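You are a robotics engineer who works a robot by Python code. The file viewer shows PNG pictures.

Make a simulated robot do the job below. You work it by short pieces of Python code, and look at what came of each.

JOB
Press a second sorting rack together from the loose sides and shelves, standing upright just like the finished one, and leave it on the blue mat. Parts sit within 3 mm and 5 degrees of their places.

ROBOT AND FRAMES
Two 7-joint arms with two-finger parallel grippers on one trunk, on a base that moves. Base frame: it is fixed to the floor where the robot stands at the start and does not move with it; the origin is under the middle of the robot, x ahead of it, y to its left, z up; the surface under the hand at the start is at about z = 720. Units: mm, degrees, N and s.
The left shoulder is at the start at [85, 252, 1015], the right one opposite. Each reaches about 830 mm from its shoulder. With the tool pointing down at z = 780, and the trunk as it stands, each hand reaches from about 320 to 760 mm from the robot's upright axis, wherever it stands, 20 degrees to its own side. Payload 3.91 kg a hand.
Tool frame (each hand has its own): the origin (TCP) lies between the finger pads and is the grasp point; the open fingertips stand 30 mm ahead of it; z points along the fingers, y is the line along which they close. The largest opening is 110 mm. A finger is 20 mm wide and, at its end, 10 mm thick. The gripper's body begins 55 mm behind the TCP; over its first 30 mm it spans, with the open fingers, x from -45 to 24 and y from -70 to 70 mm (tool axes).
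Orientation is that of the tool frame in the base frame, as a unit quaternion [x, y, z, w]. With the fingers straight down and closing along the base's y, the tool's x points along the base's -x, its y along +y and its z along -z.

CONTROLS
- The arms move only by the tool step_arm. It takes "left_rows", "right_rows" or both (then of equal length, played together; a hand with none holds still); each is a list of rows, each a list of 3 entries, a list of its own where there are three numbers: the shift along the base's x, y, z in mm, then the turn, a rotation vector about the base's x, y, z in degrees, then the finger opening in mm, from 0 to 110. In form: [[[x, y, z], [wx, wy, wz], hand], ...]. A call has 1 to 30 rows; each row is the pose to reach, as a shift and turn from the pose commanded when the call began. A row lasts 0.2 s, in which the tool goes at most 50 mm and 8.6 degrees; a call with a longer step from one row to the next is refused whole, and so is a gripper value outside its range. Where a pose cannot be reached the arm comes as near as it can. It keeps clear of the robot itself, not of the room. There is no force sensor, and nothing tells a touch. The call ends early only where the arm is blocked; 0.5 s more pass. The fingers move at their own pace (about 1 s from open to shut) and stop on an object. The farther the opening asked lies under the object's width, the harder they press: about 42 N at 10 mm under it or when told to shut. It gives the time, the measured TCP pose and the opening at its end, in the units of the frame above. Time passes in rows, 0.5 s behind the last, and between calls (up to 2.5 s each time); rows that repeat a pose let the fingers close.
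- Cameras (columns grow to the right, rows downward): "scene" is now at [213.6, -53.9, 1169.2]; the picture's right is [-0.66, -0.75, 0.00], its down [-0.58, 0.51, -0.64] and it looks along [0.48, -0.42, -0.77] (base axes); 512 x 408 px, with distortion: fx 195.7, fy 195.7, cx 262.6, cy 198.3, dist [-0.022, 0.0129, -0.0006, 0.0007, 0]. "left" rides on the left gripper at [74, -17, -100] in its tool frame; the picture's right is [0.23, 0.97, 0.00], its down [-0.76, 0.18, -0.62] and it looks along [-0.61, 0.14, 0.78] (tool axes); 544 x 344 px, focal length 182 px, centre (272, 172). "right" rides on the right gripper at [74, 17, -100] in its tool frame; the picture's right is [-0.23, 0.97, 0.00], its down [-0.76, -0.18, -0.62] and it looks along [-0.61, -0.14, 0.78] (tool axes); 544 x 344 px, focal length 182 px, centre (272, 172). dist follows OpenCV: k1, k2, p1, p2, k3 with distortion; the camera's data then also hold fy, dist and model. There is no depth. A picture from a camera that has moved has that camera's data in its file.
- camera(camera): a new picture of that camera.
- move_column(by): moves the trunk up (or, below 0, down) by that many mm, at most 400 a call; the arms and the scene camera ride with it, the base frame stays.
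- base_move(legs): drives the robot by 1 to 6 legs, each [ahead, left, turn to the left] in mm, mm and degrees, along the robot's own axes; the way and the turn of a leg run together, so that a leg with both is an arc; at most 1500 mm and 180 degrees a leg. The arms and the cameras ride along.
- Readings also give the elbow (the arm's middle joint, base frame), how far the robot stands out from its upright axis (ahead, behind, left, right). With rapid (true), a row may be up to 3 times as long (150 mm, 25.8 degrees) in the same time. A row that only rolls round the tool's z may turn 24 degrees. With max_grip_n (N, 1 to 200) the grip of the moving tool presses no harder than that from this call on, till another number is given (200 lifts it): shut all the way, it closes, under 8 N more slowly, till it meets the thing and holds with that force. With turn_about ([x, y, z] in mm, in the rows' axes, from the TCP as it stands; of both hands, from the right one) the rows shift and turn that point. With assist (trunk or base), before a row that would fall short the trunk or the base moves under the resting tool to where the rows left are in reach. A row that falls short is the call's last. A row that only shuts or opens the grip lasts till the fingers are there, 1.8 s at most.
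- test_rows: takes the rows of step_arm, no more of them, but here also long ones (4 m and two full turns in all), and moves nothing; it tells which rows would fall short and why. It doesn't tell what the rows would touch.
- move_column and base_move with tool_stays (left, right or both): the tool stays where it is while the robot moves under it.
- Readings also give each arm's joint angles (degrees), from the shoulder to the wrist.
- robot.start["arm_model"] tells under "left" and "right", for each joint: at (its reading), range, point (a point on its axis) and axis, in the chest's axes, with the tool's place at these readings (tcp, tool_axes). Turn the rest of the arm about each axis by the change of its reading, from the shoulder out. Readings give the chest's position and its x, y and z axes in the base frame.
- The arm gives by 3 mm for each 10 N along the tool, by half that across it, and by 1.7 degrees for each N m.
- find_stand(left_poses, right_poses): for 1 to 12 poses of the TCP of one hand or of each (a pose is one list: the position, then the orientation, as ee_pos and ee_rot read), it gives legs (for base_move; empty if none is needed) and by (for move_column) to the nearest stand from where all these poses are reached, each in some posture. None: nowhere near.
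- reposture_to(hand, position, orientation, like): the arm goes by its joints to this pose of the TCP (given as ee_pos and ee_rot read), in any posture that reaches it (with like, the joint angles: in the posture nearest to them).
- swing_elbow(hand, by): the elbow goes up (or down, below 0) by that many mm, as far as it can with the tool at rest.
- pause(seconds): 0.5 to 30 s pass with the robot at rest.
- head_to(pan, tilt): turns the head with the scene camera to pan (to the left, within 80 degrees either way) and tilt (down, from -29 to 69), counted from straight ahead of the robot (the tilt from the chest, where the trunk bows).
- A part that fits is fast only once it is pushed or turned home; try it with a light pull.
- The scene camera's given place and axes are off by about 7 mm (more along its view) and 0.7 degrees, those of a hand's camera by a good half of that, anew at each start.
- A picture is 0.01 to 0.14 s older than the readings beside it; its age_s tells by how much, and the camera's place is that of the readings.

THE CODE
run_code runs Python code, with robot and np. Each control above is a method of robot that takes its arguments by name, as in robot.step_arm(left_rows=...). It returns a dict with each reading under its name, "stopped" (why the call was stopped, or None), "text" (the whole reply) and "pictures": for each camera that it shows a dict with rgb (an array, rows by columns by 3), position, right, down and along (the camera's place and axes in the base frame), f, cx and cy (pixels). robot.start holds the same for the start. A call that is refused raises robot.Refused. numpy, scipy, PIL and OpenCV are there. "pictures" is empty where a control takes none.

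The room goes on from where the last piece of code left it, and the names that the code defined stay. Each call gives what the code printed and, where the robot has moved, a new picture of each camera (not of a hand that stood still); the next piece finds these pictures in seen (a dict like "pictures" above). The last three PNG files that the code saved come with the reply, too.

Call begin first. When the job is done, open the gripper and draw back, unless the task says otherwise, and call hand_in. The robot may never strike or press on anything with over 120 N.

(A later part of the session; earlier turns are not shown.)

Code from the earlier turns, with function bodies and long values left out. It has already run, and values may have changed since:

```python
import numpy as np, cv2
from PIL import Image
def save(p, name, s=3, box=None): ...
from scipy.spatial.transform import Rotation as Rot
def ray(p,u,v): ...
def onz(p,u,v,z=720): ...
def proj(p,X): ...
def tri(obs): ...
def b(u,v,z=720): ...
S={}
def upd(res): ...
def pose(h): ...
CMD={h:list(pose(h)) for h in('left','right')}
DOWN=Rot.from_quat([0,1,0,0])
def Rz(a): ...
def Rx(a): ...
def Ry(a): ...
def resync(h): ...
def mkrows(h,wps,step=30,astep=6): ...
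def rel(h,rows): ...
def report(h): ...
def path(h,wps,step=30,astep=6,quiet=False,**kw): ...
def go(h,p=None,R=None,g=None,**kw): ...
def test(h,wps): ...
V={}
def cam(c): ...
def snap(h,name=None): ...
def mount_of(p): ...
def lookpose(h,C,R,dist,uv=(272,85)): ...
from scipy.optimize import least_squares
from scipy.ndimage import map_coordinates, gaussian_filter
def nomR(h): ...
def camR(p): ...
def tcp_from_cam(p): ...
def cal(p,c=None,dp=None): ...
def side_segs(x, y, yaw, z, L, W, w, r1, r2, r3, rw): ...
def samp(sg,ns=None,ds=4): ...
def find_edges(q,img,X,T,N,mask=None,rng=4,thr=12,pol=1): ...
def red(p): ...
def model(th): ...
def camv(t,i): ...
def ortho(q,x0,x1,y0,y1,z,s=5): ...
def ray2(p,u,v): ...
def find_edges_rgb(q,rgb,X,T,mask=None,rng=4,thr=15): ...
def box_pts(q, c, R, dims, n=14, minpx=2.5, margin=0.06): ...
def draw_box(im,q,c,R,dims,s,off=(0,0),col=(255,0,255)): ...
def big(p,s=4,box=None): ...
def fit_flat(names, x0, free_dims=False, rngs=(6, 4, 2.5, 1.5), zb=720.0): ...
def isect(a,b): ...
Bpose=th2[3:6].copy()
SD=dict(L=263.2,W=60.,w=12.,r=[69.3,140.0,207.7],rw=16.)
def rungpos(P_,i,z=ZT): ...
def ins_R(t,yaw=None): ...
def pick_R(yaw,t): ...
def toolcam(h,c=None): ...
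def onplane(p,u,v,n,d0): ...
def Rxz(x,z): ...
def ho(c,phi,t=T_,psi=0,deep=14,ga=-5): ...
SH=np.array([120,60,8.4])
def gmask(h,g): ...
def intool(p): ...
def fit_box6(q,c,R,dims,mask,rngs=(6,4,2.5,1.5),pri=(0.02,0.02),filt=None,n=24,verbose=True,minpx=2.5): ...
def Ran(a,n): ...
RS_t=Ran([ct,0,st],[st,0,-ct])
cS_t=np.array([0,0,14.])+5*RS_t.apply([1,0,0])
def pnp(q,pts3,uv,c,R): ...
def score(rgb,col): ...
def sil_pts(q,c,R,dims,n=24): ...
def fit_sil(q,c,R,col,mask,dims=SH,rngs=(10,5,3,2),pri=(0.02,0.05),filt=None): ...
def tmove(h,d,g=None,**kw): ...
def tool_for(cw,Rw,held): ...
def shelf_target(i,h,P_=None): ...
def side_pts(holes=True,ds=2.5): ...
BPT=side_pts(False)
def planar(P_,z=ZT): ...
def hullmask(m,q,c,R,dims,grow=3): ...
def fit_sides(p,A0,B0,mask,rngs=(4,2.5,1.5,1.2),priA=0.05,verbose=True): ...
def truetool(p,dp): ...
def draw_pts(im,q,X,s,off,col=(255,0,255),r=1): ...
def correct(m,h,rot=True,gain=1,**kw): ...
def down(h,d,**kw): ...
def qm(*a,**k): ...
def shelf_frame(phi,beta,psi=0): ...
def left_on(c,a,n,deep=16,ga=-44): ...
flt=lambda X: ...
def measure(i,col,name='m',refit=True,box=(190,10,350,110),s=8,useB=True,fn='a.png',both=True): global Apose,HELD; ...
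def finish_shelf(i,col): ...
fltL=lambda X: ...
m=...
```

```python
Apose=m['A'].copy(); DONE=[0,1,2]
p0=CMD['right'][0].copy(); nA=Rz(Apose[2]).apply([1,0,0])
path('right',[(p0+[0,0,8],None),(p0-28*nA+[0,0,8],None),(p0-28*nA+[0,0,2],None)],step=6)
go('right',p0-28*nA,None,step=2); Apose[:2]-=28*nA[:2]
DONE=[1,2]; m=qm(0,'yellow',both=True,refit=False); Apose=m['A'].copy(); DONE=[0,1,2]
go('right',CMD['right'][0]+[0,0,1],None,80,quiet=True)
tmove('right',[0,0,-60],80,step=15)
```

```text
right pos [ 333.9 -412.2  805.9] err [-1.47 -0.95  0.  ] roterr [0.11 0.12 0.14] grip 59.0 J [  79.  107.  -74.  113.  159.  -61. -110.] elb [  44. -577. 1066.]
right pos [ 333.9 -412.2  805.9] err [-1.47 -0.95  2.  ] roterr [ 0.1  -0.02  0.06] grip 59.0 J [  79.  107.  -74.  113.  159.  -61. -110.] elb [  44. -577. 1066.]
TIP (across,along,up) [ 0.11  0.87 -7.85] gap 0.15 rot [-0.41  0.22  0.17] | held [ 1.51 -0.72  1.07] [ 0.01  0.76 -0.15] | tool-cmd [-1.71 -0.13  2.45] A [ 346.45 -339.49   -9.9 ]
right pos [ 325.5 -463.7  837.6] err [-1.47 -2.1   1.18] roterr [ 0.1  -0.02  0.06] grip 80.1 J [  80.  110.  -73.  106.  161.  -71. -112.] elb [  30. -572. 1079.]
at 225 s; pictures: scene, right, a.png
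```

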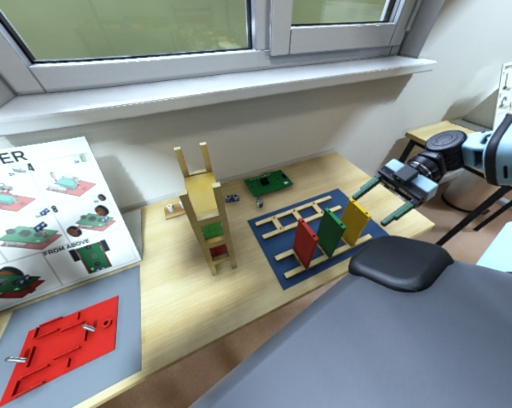

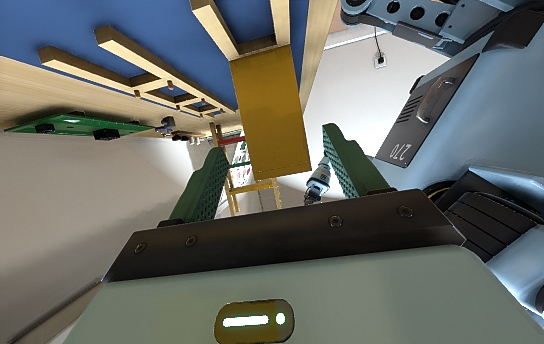

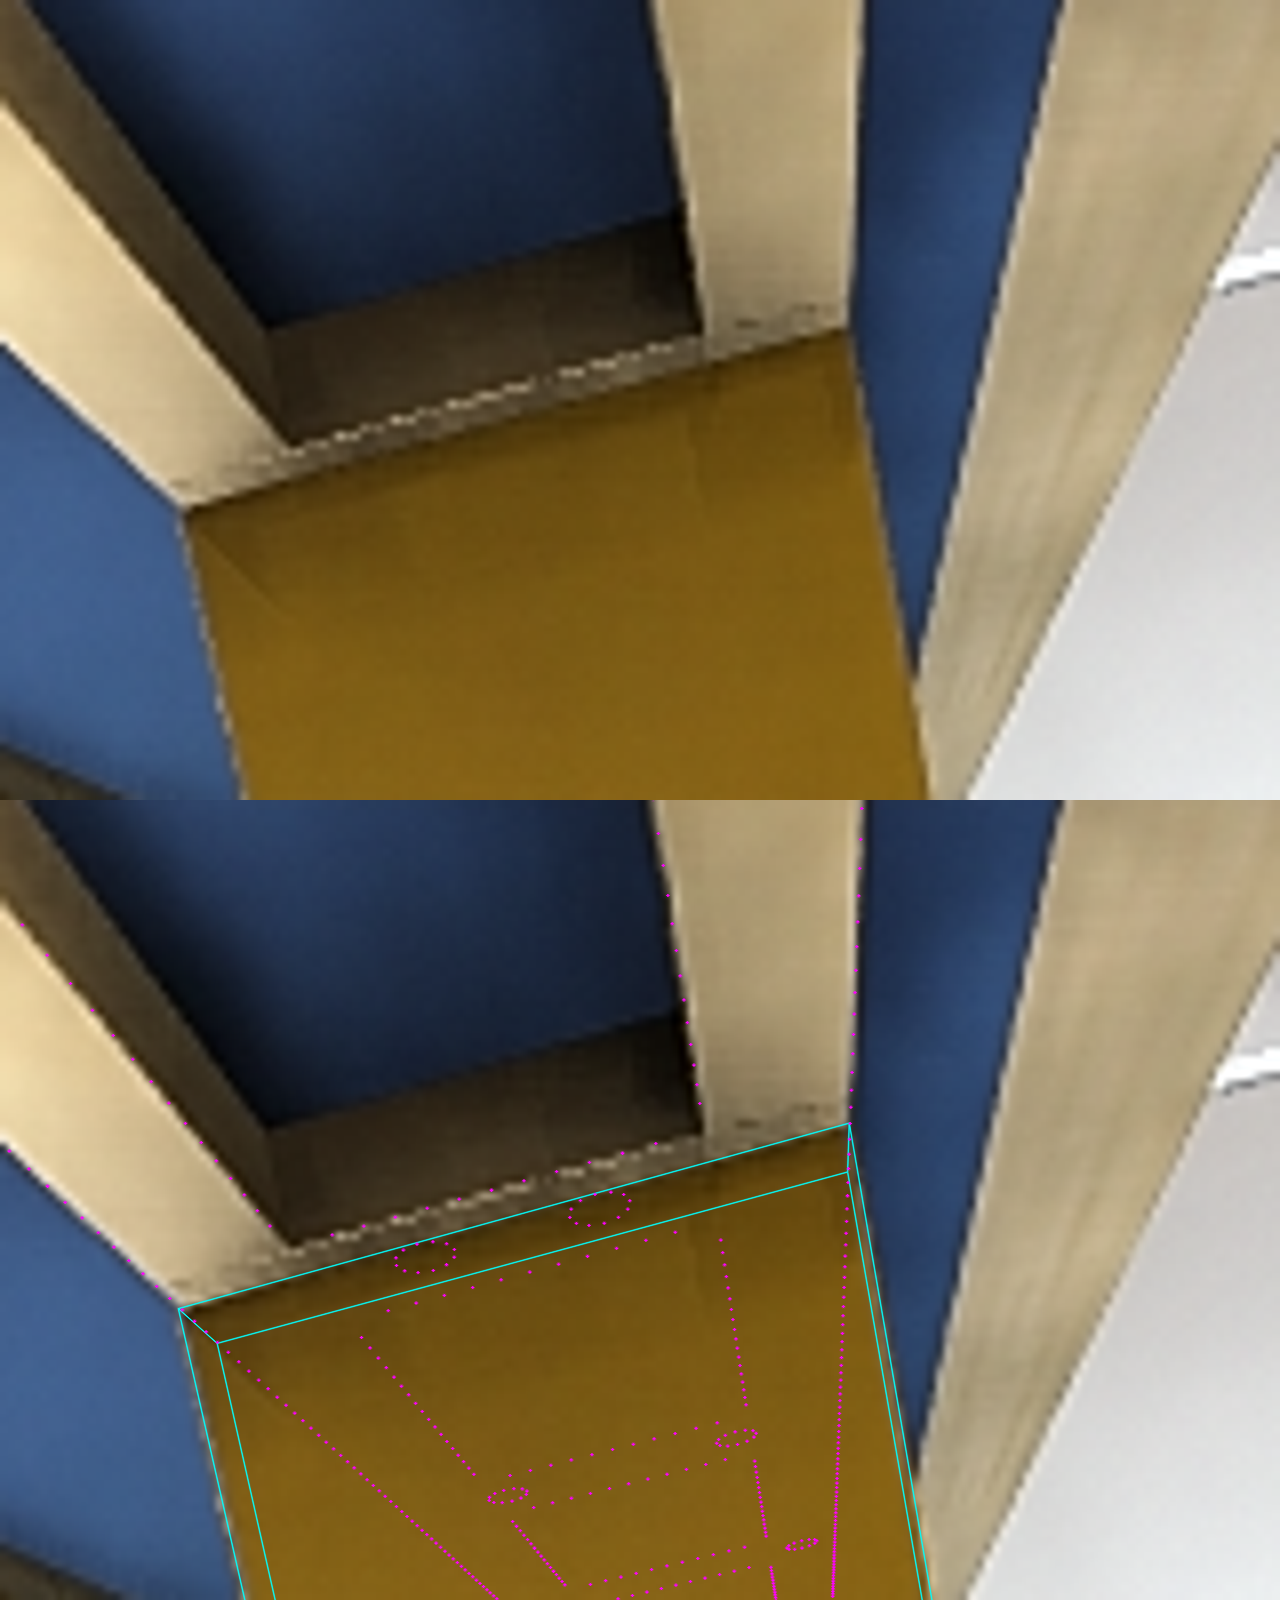

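```python
RB=Rz(Apose[2]+90)*DOWN
def onA(u,v,z,P_=None):
    P_=Apose if P_ is None else P_
    return np.array([P_[0],P_[1],z])+Rz(P_[2]).apply([v,u-SD['L']/2,0])
wps=[([350,-490,920],ins_R(60)),(onA(70,0,925),RB),(onA(120,0,905),RB),(onA(190,0,905),RB)]
test('right',wps)
go('right',*wps[0]); 
for k in(1,2,3):
    res=go('right',*wps[k]); assert not res['stopped']; upd(robot.pause(seconds=0.5)); snap('right','t%d'%k)
Image.fromarray(np.hstack([big(V['t%d'%k],4,(200,0,340,220)) for k in(1,2,3)])).save('a.png')
```

```text
every row is in reach
right pos [ 348.7 -490.8  920.9] err [-1.3 -0.8  0.9] roterr [0.14 0.45 0.03] grip 80.1 J [ 73. 115. -43. 109. 138. -78. -84.] elb [  27. -562. 1117.]
right pos [ 334.1 -400.8  923.9] err [-1.76 -0.62 -1.1 ] roterr [-0.01 -0.16 -0.08] grip 80.1 J [ 52. 121. -11. 134. 116. -75. -47.] elb [  66. -540. 1181.]
right pos [ 340.4 -352.4  903.8] err [-4.06 -1.48 -1.2 ] roterr [-0.09 -0.07 -0.08] grip 80.1 J [ 36. 122.   2. 138. 115. -69. -36.] elb [ 111. -536. 1189.]
right pos [ 354.2 -285.4  905.9] err [-2.28 -3.44  0.9 ] roterr [-0.09 -0.07 -0.08] grip 80.1 J [ 21. 133.  19. 138. 120. -61. -27.] elb [ 168. -486. 1231.]
at 231 s; pictures: scene, right, a.png
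```

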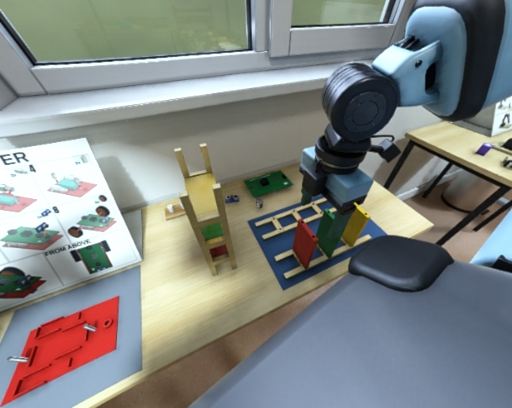

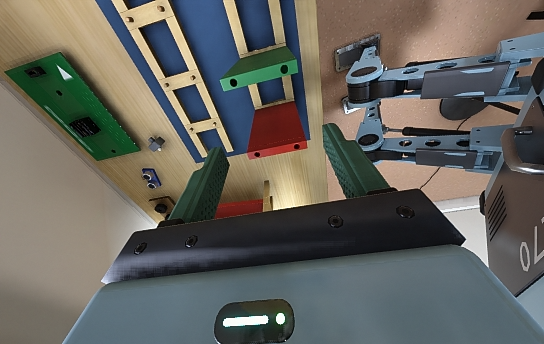

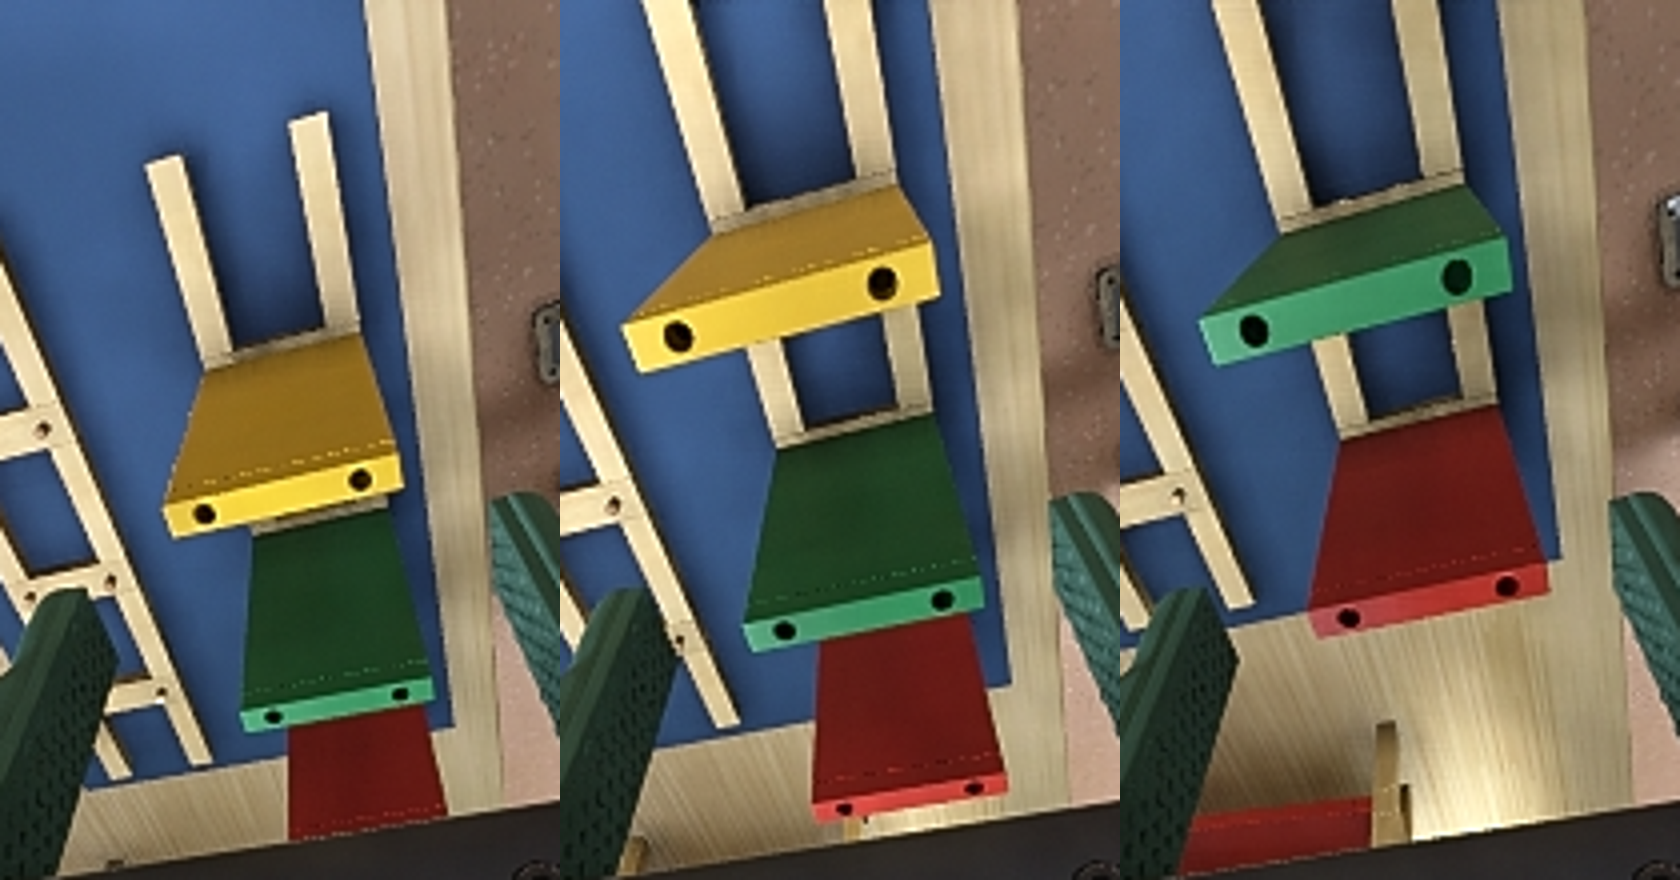

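```python
def occluded(o,X,boxes,shrink=0.3):
    out=np.zeros(len(X),bool)
    for c,R,d in boxes:
        oo=R.inv().apply(o-c); xx=R.inv().apply(X-c); v=xx-oo; v[np.abs(v)<1e-9]=1e-9; h=np.array(d)/2-shrink
        t1=(-h-oo)/v; t2=(h-oo)/v; tn=np.minimum(t1,t2).max(1); tf=np.maximum(t1,t2).min(1)
        out|=(tn<tf)&(tn<0.995)&(tf>0)
    return out
def shelf_boxes(A,grow=0): return [(*shelf_target(j,0,A),SH+grow) for j in range(3)]
def hole_center(q,X,r=2.7):
    an=np.radians(np.arange(0,360,15)); cs=np.stack([np.cos(an),np.sin(an),0*an],1); tg=np.stack([-np.sin(an),np.cos(an),0*an],1)
    img=gaussian_filter(q['rgb'].astype(float).max(2),0.5); x=np.r_[0,0,r]
    for rng in(2,1.2,1):
        ok,e,n=find_edges(q,img,X+[x[0],x[1],0]+x[2]*cs,tg*.3,-cs*.3,None,rng,10)
        if ok.sum()<10: return None
        x=least_squares(lambda x:((proj(q,X+[x[0],x[1],0]+x[2]*cs[ok])-e[ok])*n[ok]).sum(1),x,loss='soft_l1',f_scale=.3).x
    return X+[x[0],x[1],0],x[2]
HO={}
for k in('t1','t2','t3'):
    p=V[k]; q0=cal(p); mk=gmask('right',80)
    for bx in shelf_boxes(Apose): mk=hullmask(mk,q0,*bx,2)
    dp,A=fit_sides(p,Apose,Bpose,mk); q=cal(p,None,dp); print(k,A)
    for j in range(3):
        for s in(-1,1):
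            X=onA(SD['r'][j],s*20,852,A); u=proj(q,X)[0]
            if 5<u[1]<205 and (X-q['position'])@q['along']>0:
                h=hole_center(q,X)
                if h: print('  ',j,s,Rz(A[2]).inv().apply(h[0]-X)[:2],round(h[1],2)); HO[k,j,s]=(q,*proj(q,h[0])[0])
    HO[k]=A
A=np.mean([HO[k] for k in('t1','t2','t3')],0); Apose=A
for j in range(3):
    for s in(-1,1):
        ob=[HO[k,j,s] for k in('t1','t2','t3') if (k,j,s) in HO]
        if len(ob)>1: print(j,s,Rz(A[2]).inv().apply(tri(ob)[0]-onA(SD['r'][j],s*20,852,A)))
```

```text
sides dp [ 0.63  1.19  0.07 -0.05  0.03 -0.02] dA [0.18 0.26 0.09] med 0.08 [105, 331]
t1 [ 346.63 -339.23   -9.81]
   0 -1 [0.81 0.1 ] 2.65
   0 1 [ 0.6  -0.04] 2.62
   1 -1 [ 0.25 -0.83] 2.3
   1 1 [-0.03 -0.69] 2.42
sides dp [-0.15  0.98  0.18 -0.02 -0.01  0.02] dA [0.27 0.27 0.02] med 0.07 [123, 332]
t2 [ 346.72 -339.23   -9.88]
   0 -1 [0.92 0.21] 2.72
   0 1 [0.74 0.17] 2.71
   1 -1 [ 0.12 -0.39] 2.64
   1 1 [-0.1  -0.53] 2.61
   2 -1 [ 0.5  -0.13] 2.51
   2 1 [ 0.48 -0.34] 2.32
sides dp [ 1.01 -0.28 -0.5  -0.11 -0.01  0.02] dA [0.24 0.34 0.04] med 0.06 [110, 312]
t3 [ 346.69 -339.15   -9.85]
   1 -1 [ 0.02 -0.5 ] 2.84
   1 1 [-0.16 -0.41] 2.78
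   2 -1 [ 0.49 -0.41] 2.65
   2 1 [ 0.27 -0.41] 2.61
0 -1 [ 0.86  0.32 -0.61]
0 1 [ 0.82  0.24 -0.64]
1 -1 [ 0.13 -0.32 -0.44]
1 1 [ 0.03 -0.26 -0.52]
2 -1 [ 0.55 -0.65  0.48]
2 1 [ 0.44 -0.29 -0.1 ]
at 231 s; pictures: none, as the robot has not moved
```

```python
HOFF=np.array([0.45,-0.15])
RBp=Rz(Bpose[2]+90)*DOWN; UG=118
pB=onA(UG,0,753.2,Bpose)
path('right',[(onA(UG,0,905,Bpose),RBp,82)]); go('right',pB+[1.5,1,35],RBp,82,step=20); upd(robot.pause(seconds=0.5))
p=snap('right','b1'); mk=gmask('right',82)
for bx in shelf_boxes(Apose): mk=hullmask(mk,cal(p),*bx,2)
dp,A=fit_sides(p,Apose,Bpose,mk); t_,R_t=truetool(p,dp); print(t_,pB,A)
q=cal(p,None,dp); im=big(p,3,(100,0,460,220)); cb,Rb=planar(Bpose); draw_pts(im,q,cb+Rb.apply(BPT[0]),3,(100,0)); Image.fromarray(im).save('a.png')
```

```text
right pos [ 457.2 -372.2  905.3] err [-3.76 -1.54  0.3 ] roterr [ 0.32 -0.03 -0.48] grip 82.0 J [ 11. 129.  18. 114. 120. -68. -48.] elb [ 198. -505. 1196.]
right pos [ 461.8 -368.7  790. ] err [-0.66  0.96  1.8 ] roterr [ 0.18  0.15 -0.23] grip 82.0 J [ -5. 130.  16. 115. 109. -51. -42.] elb [ 251. -499. 1162.]
sides dp [-0.58 -0.64 -0.02 -0.13  0.03  0.1 ] dA [-0.16 -0.36 -0.13] med 0.05 [89, 289]
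[ 461.3  -367.88  789.34] [ 460.96 -370.66  753.2 ] [ 346.51 -339.57   -9.97]
at 235 s; pictures: scene, right, a.png
```

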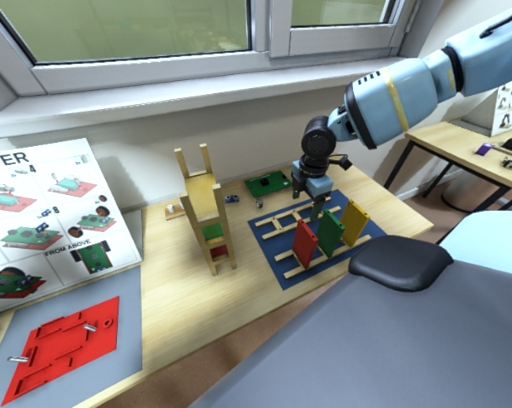

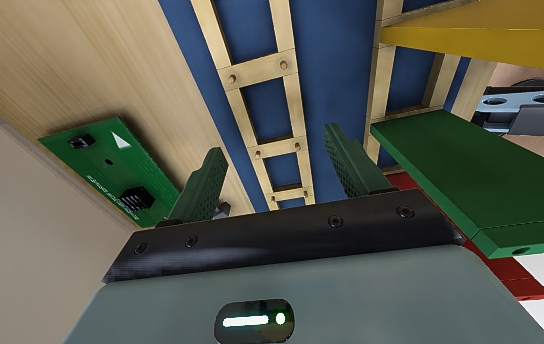

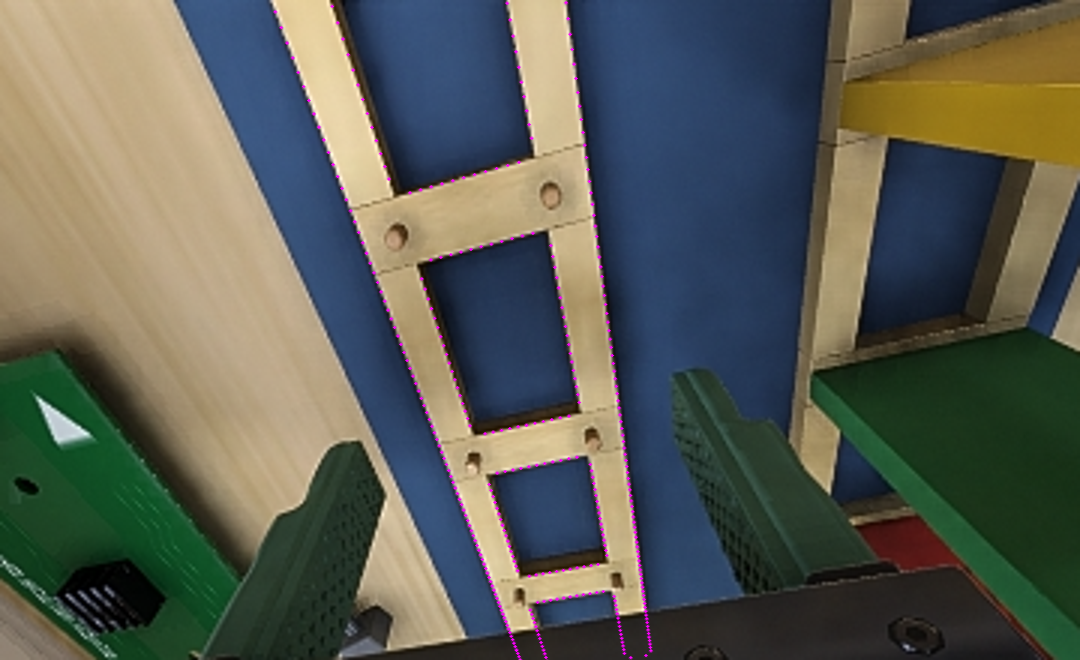

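```python
nA=Rz(Apose[2]).apply([1,0,0])
for uv in((846,62),(826,60),(840,142),(819,143)): print(onplane(q,100+uv[0]/3,uv[1]/3,nA,onA(0,30,0)@nA))
go('right',CMD['right'][0]+(pB-t_)+[0,0,8],RBp,76,step=10); p=snap('right','b2'); t_=tcp_from_cam(p)[0]; print(t_)
go('right',CMD['right'][0]+[0,0,pB[2]-t_[2]],RBp,76,step=4); p=snap('right','b3'); print(tcp_from_cam(p)[0])
go('right',None,None,45); p=snap('right','b4'); t5,R5=tcp_from_cam(p)
go('right',CMD['right'][0]+[0,0,50],None,step=12); p=snap('right','b5')
go('right',CMD['right'][0]+[0,-20,115],None,step=25)
Image.fromarray(np.hstack([big(V[k],3,(160,0,380,220)) for k in('b4','b5')])).save('a.png')
```

```text
[ 364.24 -413.44  732.87]
[ 364.15 -413.98  722.91]
[ 366.78 -398.82  734.39]
[ 366.96 -397.78  723.44]
right pos [ 460.3 -371.7  759.7] err [-1.82  0.74 -0.36] roterr [ 0.18  0.15 -0.23] grip 76.3 J [ -9. 131.  15. 114. 107. -47. -41.] elb [ 264. -498. 1153.]
[ 458.19 -370.99  759.71]
right pos [ 459.1 -372.2  752.6] err [-3.02  0.24 -0.95] roterr [ 0.25  0.06 -0.23] grip 76.3 J [-11. 132.  15. 114. 106. -46. -40.] elb [ 270. -496. 1148.]
[ 460.73 -370.89  754.61]
right pos [ 459.2 -372.3  752.7] err [-2.92  0.14 -0.85] roterr [ 0.25  0.06 -0.23] grip 58.7 J [-11. 132.  15. 114. 106. -46. -40.] elb [ 270. -496. 1148.]
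right pos [ 461.5 -371.9  803.3] err [-0.62  0.54 -0.25] roterr [ 0.25  0.06 -0.23] grip 58.7 J [ -3. 130.  16. 115. 110. -53. -43.] elb [ 242. -504. 1164.]
right pos [ 460.4 -393.2  918.1] err [-1.72 -0.76 -0.45] roterr [ 0.25  0.06 -0.23] grip 58.7 J [ 13. 127.  17. 111. 120. -71. -52.] elb [ 189. -511. 1196.]
at 240 s; pictures: scene, right, a.png
```

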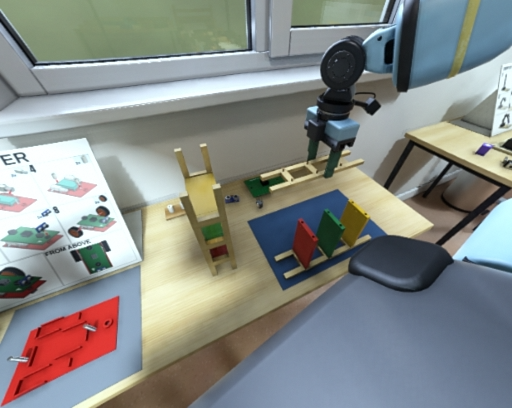

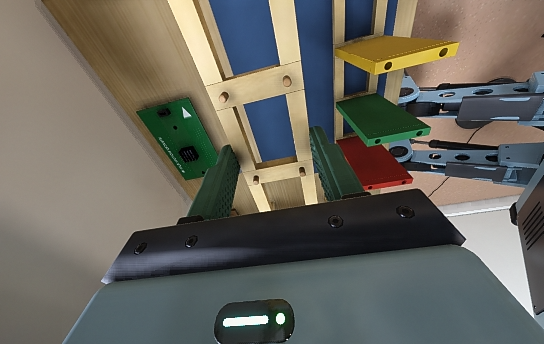

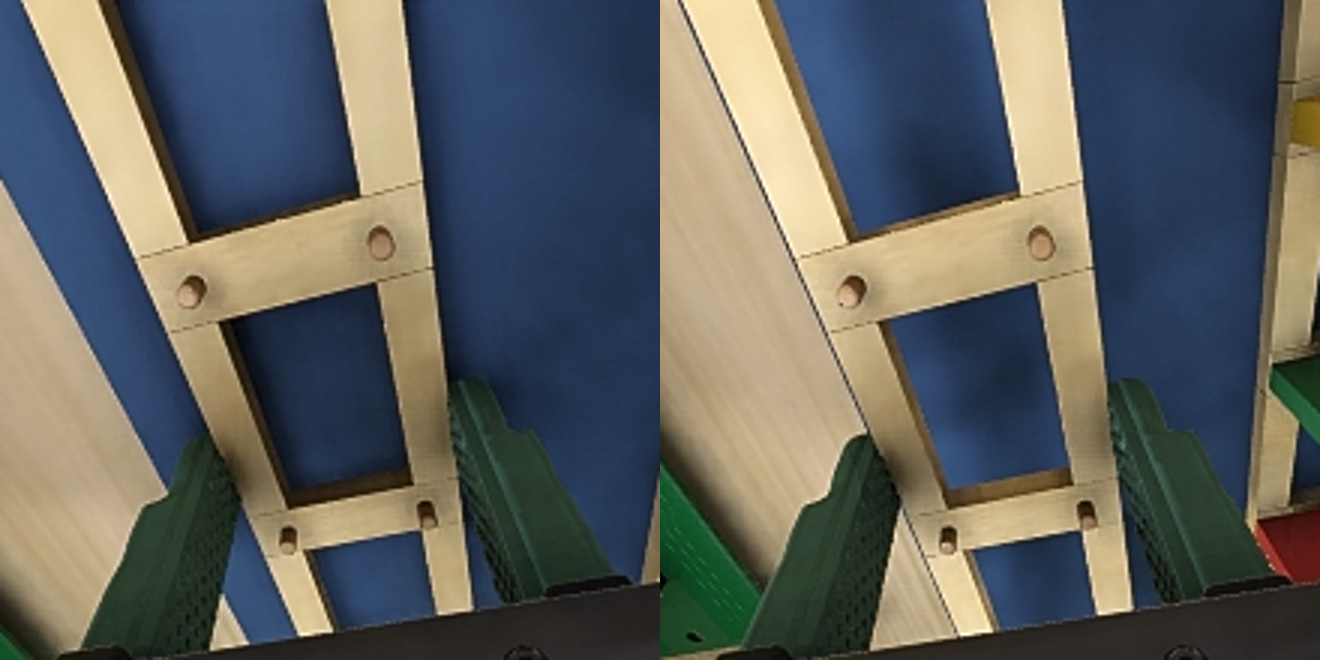

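```python
def fit_face(q,c,R,mask,rngs=(3,2,1.2),pri=(0.02,0.05),filt=None,PT=None,pol=1,thr=12):
    X0,T0,N0=BPT if PT is None else PT
    if filt: k=filt(X0); X0,T0,N0=X0[k],T0[k],N0[k]
    img=gaussian_filter(q['rgb'][...,0].astype(float),0.5); x=np.zeros(6); c0,R0=np.array(c,float),R
    bx=lambda x:(c0+x[:3],Rot.from_rotvec(np.radians(x[3:]))*R0)
    for rng in rngs:
        c,R=bx(x); ok,e,nn=find_edges(q,img,c+R.apply(X0),R.apply(T0),R.apply(N0),mask,rng,thr,pol); U,e,nn=X0[ok],e[ok],nn[ok]
        def f(x):
            c,R=bx(x); return np.concatenate([((proj(q,c+R.apply(U))-e)*nn).sum(1),x[:3]*pri[0],x[3:]*pri[1]])
        sol=least_squares(f,x,loss='soft_l1',f_scale=0.3); x=sol.x
    print('face d',x,'med',np.median(np.abs(sol.fun[:-6])).round(2),len(U)); return bx(x)
cb,Rb=planar(Bpose)
HB=fit_face(intool(V['b5']),R5.inv().apply(cb-t5),R5.inv()*Rb,gmask('right',60)); print(HB[0],HB[1].as_matrix().T)
def Bframe(sl,psi=0): return Rz(psi)*Rx(sl)
def left_axial(cf,Rf,flip=False,inn=12):
    u=Rf.apply([0,1,0]); nz=Rf.apply([0,0,1])
    return cf-5*nz+u*(SD['L']/2-inn),Rxz(-nz if flip else nz,-u)
for cB,sl in(([430,-190,1075],38),([430,-170,1075],45),([430,-190,1060],30)):
    Rf=Bframe(sl); pr,Rr=tool_for(cB,Rf,HB); pl,Rl=left_axial(np.array(cB),Rf); pl2,Rl2=left_axial(np.array(cB),Rf,True)
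    zl=Rl.apply([0,0,1]); print(cB,sl,pr,pl)
    test('right',[([440,-380,1000],Rr),(pr,Rr),(pr-60*Rr.apply([0,0,1]),Rr),(pr+10*Rr.apply([0,0,1]),Rr)])
    test('left',[(pl-zl*70,Rl),(pl,Rl),(pl,Rl*Rz(90)),(pl,Rl*Rz(180))])
    test('left',[(pl-zl*70,Rl),(pl,Rl),(pl,Rl*Rz(-90)),(pl,Rl*Rz(-180))])
```

```text
face d [-0.14 -0.62 -0.59 -1.44  0.08 -0.02] med 0.11 203
[-13.99  -0.73  22.16] [[-0.   -1.    0.03]
 [-1.    0.01  0.  ]
 [-0.   -0.03 -1.  ]]
[430, -190, 1075] 38 [ 428.6  -214.67 1083.76] [ 430.    -92.68 1144.69]
every row is in reach
left hand would fall short: row 1 (row 1: the arm would meet the robot's body; short by 6.0 mm and 1.0 degrees; another posture of the arm reaches the last pose; with assist the robot looks for a place from which the rows are in reach)
left hand would fall short: row 1, 3, 4 (row 1: the arm would meet the robot's body; short by 6.0 mm and 1.0 degrees; another posture of the arm reaches the last pose; with assist the robot looks for a place from which the rows are in reach)
[430, -170, 1075] 45 [ 428.6  -195.55 1080.69] [ 430.    -81.89 1156.03]
every row is in reach
left hand would fall short: row 1, 2, 3 (row 1: the arm would meet the robot's body; short by 25.0 mm and 7.0 degrees; another posture of the arm reaches the last pose; with assist the robot looks for a place from which the rows are in reach)
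left hand would fall short: row 1, 2, 3, 4 (row 1: the arm would meet the robot's body; short by 25.0 mm and 7.0 degrees; another posture of the arm reaches the last pose; with assist the robot looks for a place from which the rows are in reach)
[430, -190, 1060] 30 [ 428.6  -213.21 1072.11] [ 430.    -83.92 1115.47]
every row is in reach
every row is in reach
left hand would fall short: row 3, 4 (row 3: joint 1, 5, 7 at its end (1 is at the shoulder); short by 1.0 mm and 58.0 degrees; another posture of the arm reaches the last pose; with assist the robot looks for a place from which the rows are in reach)
at 240 s; pictures: scene
```

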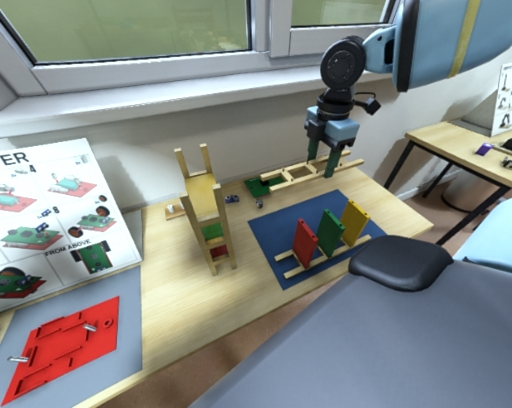

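```python
HB=(HB[0],Rot.from_matrix(np.array([[0,-1,0],[-1,0,0],[0,0,-1.]]).T))
cB=np.array([430,-190,1060.]); Rf=Bframe(28); pr,Rr=tool_for(cB,Rf,HB); pl,Rl=left_axial(cB,Rf); zl=Rl.apply([0,0,1])
res=path('right',[([440,-380,1000],Rr),(pr,Rr)]); assert not res['stopped']
res=go('left',pl-zl*65,Rl,86); upd(robot.pause(seconds=0.5))
p=snap('left','bl1'); ql=intool(p)
cE=Rl.inv().apply(cB-pl); RE=Rl.inv()*Rf; print(cE,RE.as_matrix().T)
im=big(p,5,(180,60,380,220)); draw_pts(im,ql,cE+[0,2,68]+RE.apply(BPT[0]),5,(180,60)); Image.fromarray(im).save('a.png')
```

```text
right pos [ 427.7 -214.  1072.2] err [-1.57 -1.25 -0.8 ] roterr [ 0.33  0.06 -0.24] grip 58.7 J [ 15. 130.  42. 111. 152. -72. -51.] elb [ 186. -494. 1217.]
left pos [ 430.6  -24.1 1142.7] err [0.6  0.56 0.45] roterr [ 0.13 -0.25  0.06] grip 86.2 J [137.  33. -64. 109. 119. -55. 172.] elb [ 371.  410. 1089.]
[  5.    0.  119.6] [[ 0. -1.  0.]
 [ 0.  0. -1.]
 [ 1.  0.  0.]]
at 245 s; pictures: scene, right, left, a.png
```

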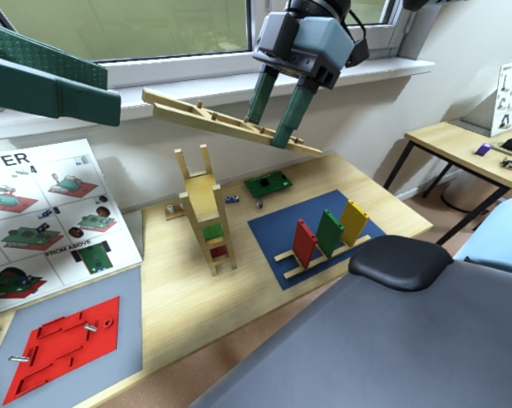

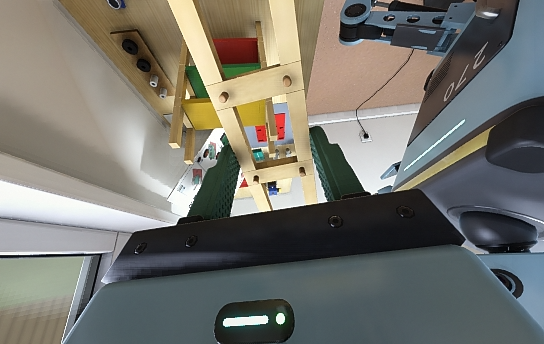

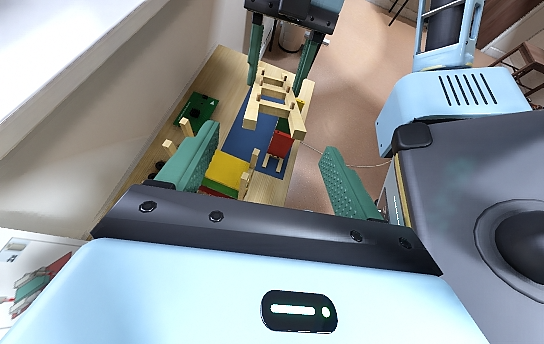

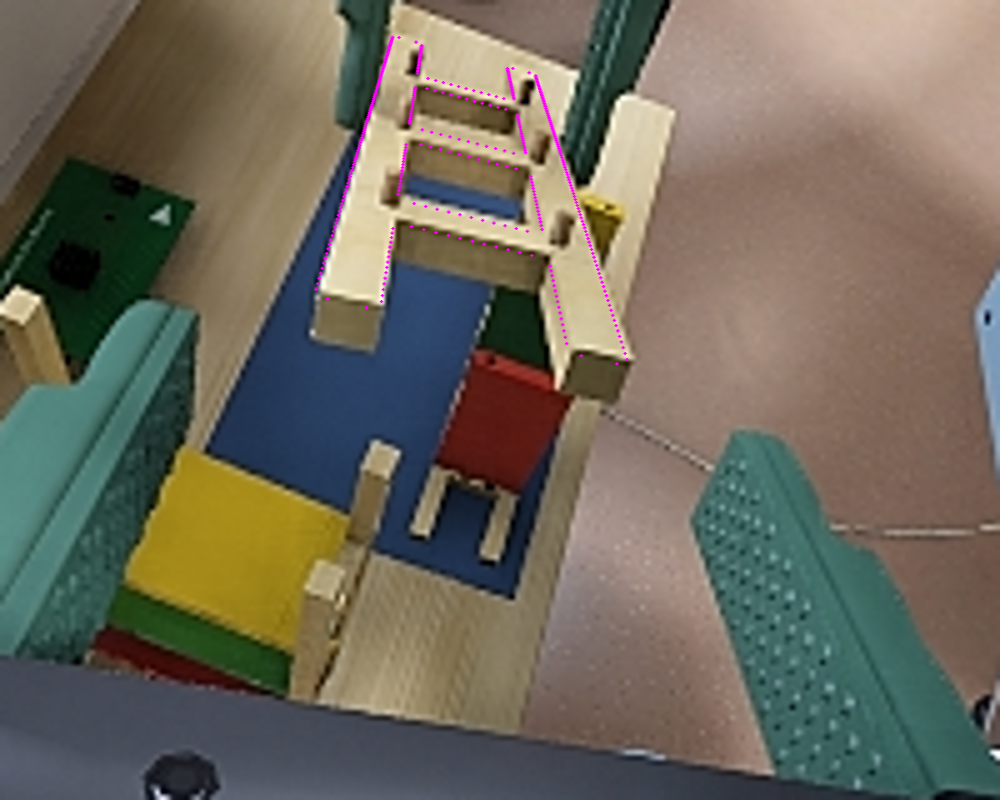

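```python
c,R=fit_face(ql,cE+[0,2,67],RE,gmask('left',86),rngs=(2,1.5,1.2),pri=(0.05,1.0),filt=lambda X:X[:,1]>-20); print(c-cE)
tmove('left',(c-cE)-[0,0,25],80,step=12); upd(robot.pause(seconds=0.5)); p=snap('left','bl2'); ql=intool(p)
c,R=fit_face(ql,cE+[0,0,25],RE,gmask('left',80),rngs=(3,2,1.2),pri=(0.05,1.0),filt=lambda X:X[:,1]>-20); print(c-cE)
assert np.abs(c-cE-[0,0,25]).max()<5
tmove('left',(c-cE),76,step=10); upd(robot.pause(seconds=0.5)); p=snap('left','bl3'); ql=intool(p)
c,R=fit_face(ql,cE,RE,gmask('left',76),rngs=(3,2,1.2),pri=(0.05,1.0),filt=lambda X:X[:,1]>-20); print(c-cE)
im=big(p,5,(180,60,380,220)); draw_pts(im,ql,c+R.apply(BPT[0]),5,(180,60)); Image.fromarray(im).save('a.png')
```

```text
face d [ 0.81  0.4   1.86  0.02 -0.05 -0.21] med 0.1 225
[ 0.81  2.4  68.86]
left pos [ 428.3  -64.3 1121. ] err [ 0.7  -0.53 -1.37] roterr [ 0.06 -0.04 -0.07] grip 80.0 J [142.  30. -75. 109. 119. -45. 173.] elb [ 372.  391. 1113.]
face d [ 0.63 -0.33 -1.52  0.01 -0.04 -0.41] med 0.08 232
[ 0.63 -0.33 23.48]
left pos [ 428.7  -83.8 1111.8] err [ 0.77  1.   -0.1 ] roterr [ 0.06 -0.04 -0.07] grip 76.2 J [145.  27. -79. 108. 120. -41. 172.] elb [ 374.  374. 1123.]
face d [-0.87  0.61  0.48  0.03  0.15 -0.27] med 0.09 224
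[-0.87  0.61  0.48]
at 249 s; pictures: scene, left, a.png
```

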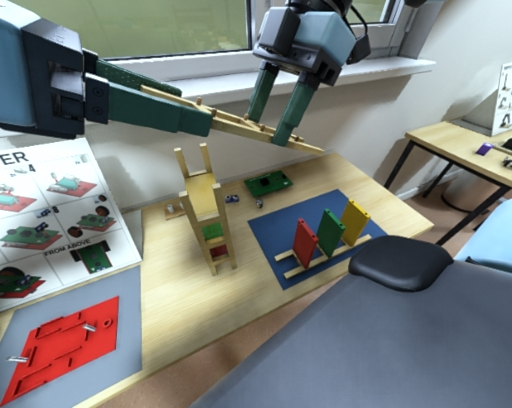

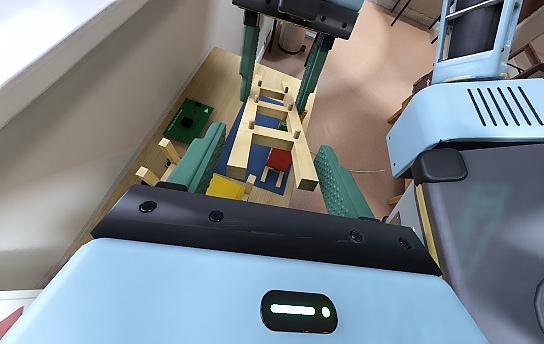

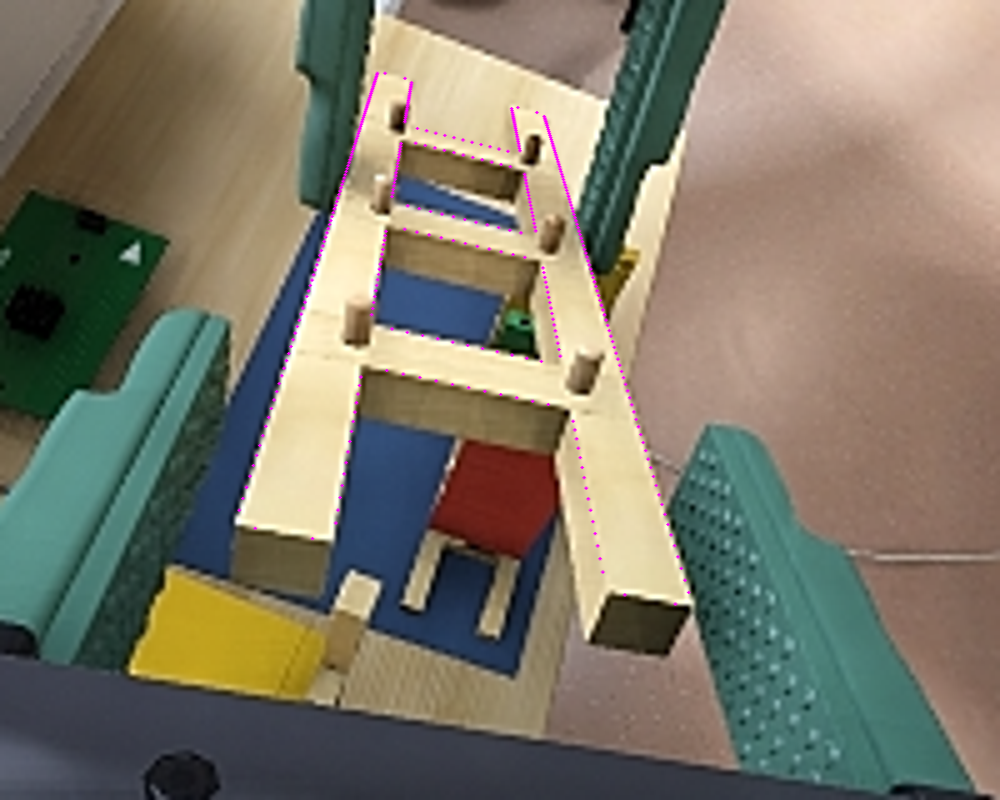

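```python
go('left',None,None,45); assert 55<S['left_gripper_width']<62
go('right',None,None,88); tmove('right',[0,0,-60],88,step=15)
p=snap('left','bl4'); c,R=fit_face(intool(p),cE,RE,gmask('left',60),rngs=(3,2,1.2),pri=(0.05,0.3),filt=lambda X:X[:,1]>-70)
pl_,Rl_=CMD['left']
test('left',[(pl_,Rl_*Rz(90)),(pl_,Rl_*Rz(180))])
path('left',[(pl_,Rl_*Rz(90)),(pl_,Rl_*Rz(180))],astep=8)
upd(robot.pause(seconds=0.5)); p=snap('left','bl5'); c,R=fit_face(intool(p),cE,RE,gmask('left',60),rngs=(3,2,1.2),pri=(0.05,0.3),filt=lambda X:X[:,1]>-70)
p=snap('right','b6'); q=intool(p)
im=big(p,4,(160,0,380,220)); draw_pts(im,q,HB[0]+[0,0,60]+HB[1].apply(BPT[0]),4,(160,0)); Image.fromarray(im).save('a.png')
```

```text
left pos [ 428.4  -83.8 1111.6] err [ 0.47  1.   -0.3 ] roterr [ 0.13 -0.11 -0.03] grip 59.3 J [145.  27. -79. 108. 120. -41. 172.] elb [ 374.  374. 1123.]
right pos [ 428.6 -214.6 1071.8] err [-0.67 -1.85 -1.2 ] roterr [ 0.23  0.12 -0.14] grip 87.4 J [ 14. 129.  44. 110. 151. -72. -50.] elb [ 186. -498. 1214.]
right pos [ 427.6 -243.  1126.5] err [-1.67 -2.08  0.53] roterr [ 0.23  0.12 -0.14] grip 87.4 J [ 15. 128.  48. 102. 152. -83. -50.] elb [ 180. -501. 1214.]
face d [-1.03  0.55  0.63  0.07  0.06 -0.33] med 0.08 249
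every row is in reach
left pos [ 428.4  -85.  1111.3] err [ 0.47 -0.2  -0.6 ] roterr [ 0.06 -0.04 -0.07] grip 58.9 J [128.  21. -59. 108. 102. -58.   1.] elb [ 405.  347. 1042.]
face d [ 1.62  0.18 -0.    0.44  1.26  1.2 ] med 0.32 159
at 257 s; pictures: scene, right, left, a.png
```

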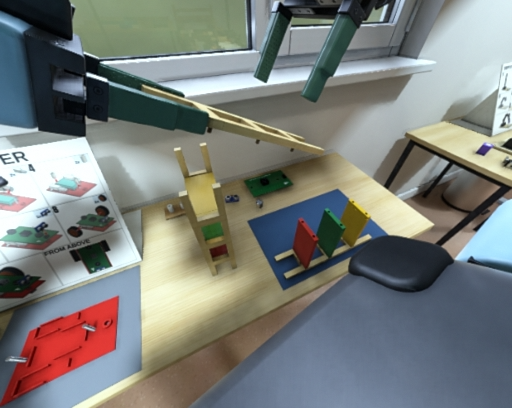

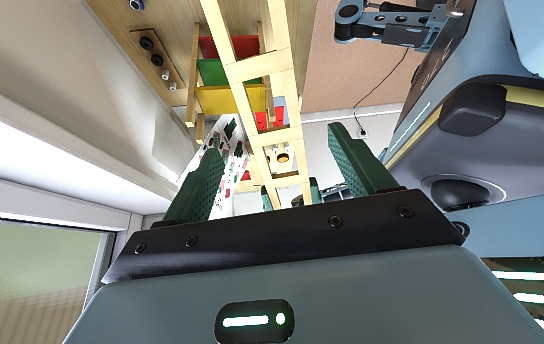

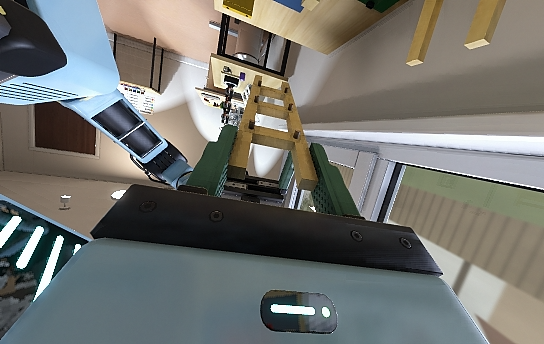

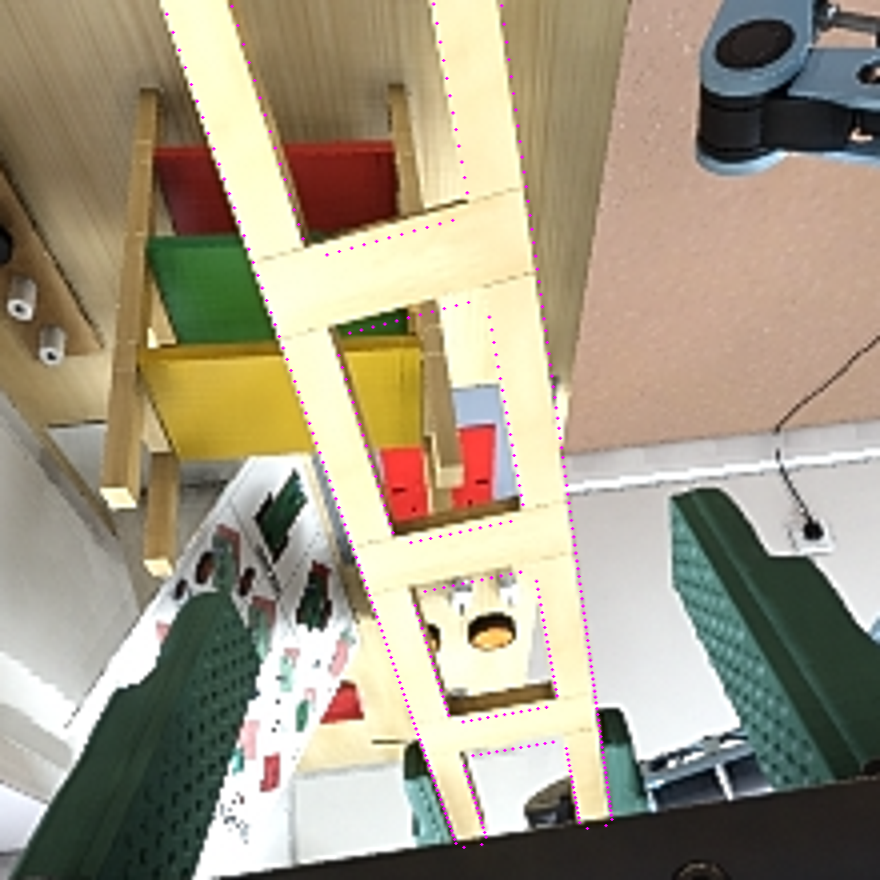

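```python
RBn=HB[1]; cB_t=np.array([-15.6,-0.7,12.])
c,R=fit_face(q,HB[0]+[1.5,0,59],RBn,gmask('right',88),rngs=(3,2,1.2),pri=(0.02,0.2)); print(c-cB_t,np.degrees((R*RBn.inv()).as_rotvec()))
tmove('right',(c-cB_t)-[0,0,28],82,step=12); upd(robot.pause(seconds=0.5)); q=intool(snap('right','b7'))
c,R=fit_face(q,cB_t+[0,0,28],RBn,gmask('right',82),rngs=(4,2,1.2),pri=(0.02,0.2)); print(c-cB_t,np.degrees((R*RBn.inv()).as_rotvec()))
assert np.abs(c-cB_t-[0,0,28]).max()<5
tmove('right',(c-cB_t),76,step=10); upd(robot.pause(seconds=0.5)); q=intool(snap('right','b8'))
c,R=fit_face(q,cB_t,RBn,gmask('right',76),rngs=(4,2,1.2),pri=(0.02,0.2)); print(c-cB_t,np.degrees((R*RBn.inv()).as_rotvec()))
assert np.abs(c-cB_t).max()<3
go('right',None,None,45); assert 55<S['right_gripper_width']<62
go('left',None,None,86); tmove('left',[0,0,-80],86,step=15)
upd(robot.pause(seconds=0.5)); p=snap('right','b9'); q=intool(p)
HB=fit_face(q,cB_t,RBn,gmask('right',60),rngs=(3,2,1.2),pri=(0.02,0.1)); print(HB[0]-cB_t,np.degrees((HB[1]*RBn.inv()).as_rotvec()))
im=big(p,4,(160,0,380,220)); draw_pts(im,q,HB[0]+HB[1].apply(BPT[0]),4,(160,0)); Image.fromarray(im).save('a.png')
```

```text
face d [ 0.75 -0.58  1.76 -0.03  0.12 -0.05] med 0.1 293
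[ 3.86 -0.61 70.92] [-0.03  0.12 -0.05]
right pos [ 428.2 -225.2 1087.1] err [-1.68 -1.02  0.84] roterr [ 0.25  0.14 -0.22] grip 81.8 J [ 12. 127.  48. 108. 149. -77. -49.] elb [ 188. -506. 1204.]
face d [ 0.6  -0.38  0.48 -0.33  0.59  0.04] med 0.12 217
[ 0.6  -0.38 28.48] [-0.33  0.59  0.04]
right pos [ 428.2 -212.  1061.2] err [-2.06 -0.66  0.37] roterr [ 0.23  0.12 -0.14] grip 75.8 J [ 11. 128.  47. 112. 148. -72. -48.] elb [ 199. -503. 1201.]
face d [-0.11  0.02 -0.74 -0.47  0.28  0.07] med 0.17 165
[-0.11  0.02 -0.74] [-0.47  0.28  0.07]
right pos [ 428.  -212.1 1061.5] err [-2.26 -0.76  0.67] roterr [ 0.23  0.12 -0.14] grip 58.6 J [ 11. 128.  47. 112. 148. -72. -48.] elb [ 199. -503. 1201.]
left pos [ 428.7  -84.8 1111.4] err [ 0.77 -0.   -0.5 ] roterr [-0.16  0.01 -0.29] grip 86.1 J [128.  21. -59. 108. 103. -58.   1.] elb [ 404.  349. 1039.]
left pos [ 427.6  -12.7 1148.2] err [-0.33  1.46 -1.26] roterr [-0.09  0.08 -0.33] grip 86.1 J [127.  30. -51. 109. 112. -64.  -4.] elb [ 382.  394. 1047.]
face d [-0.03 -0.25 -0.86 -0.97  0.25 -0.07] med 0.12 156
[-0.03 -0.25 -0.86] [-0.97  0.25 -0.07]
at 264 s; pictures: scene, right, left, a.png
```

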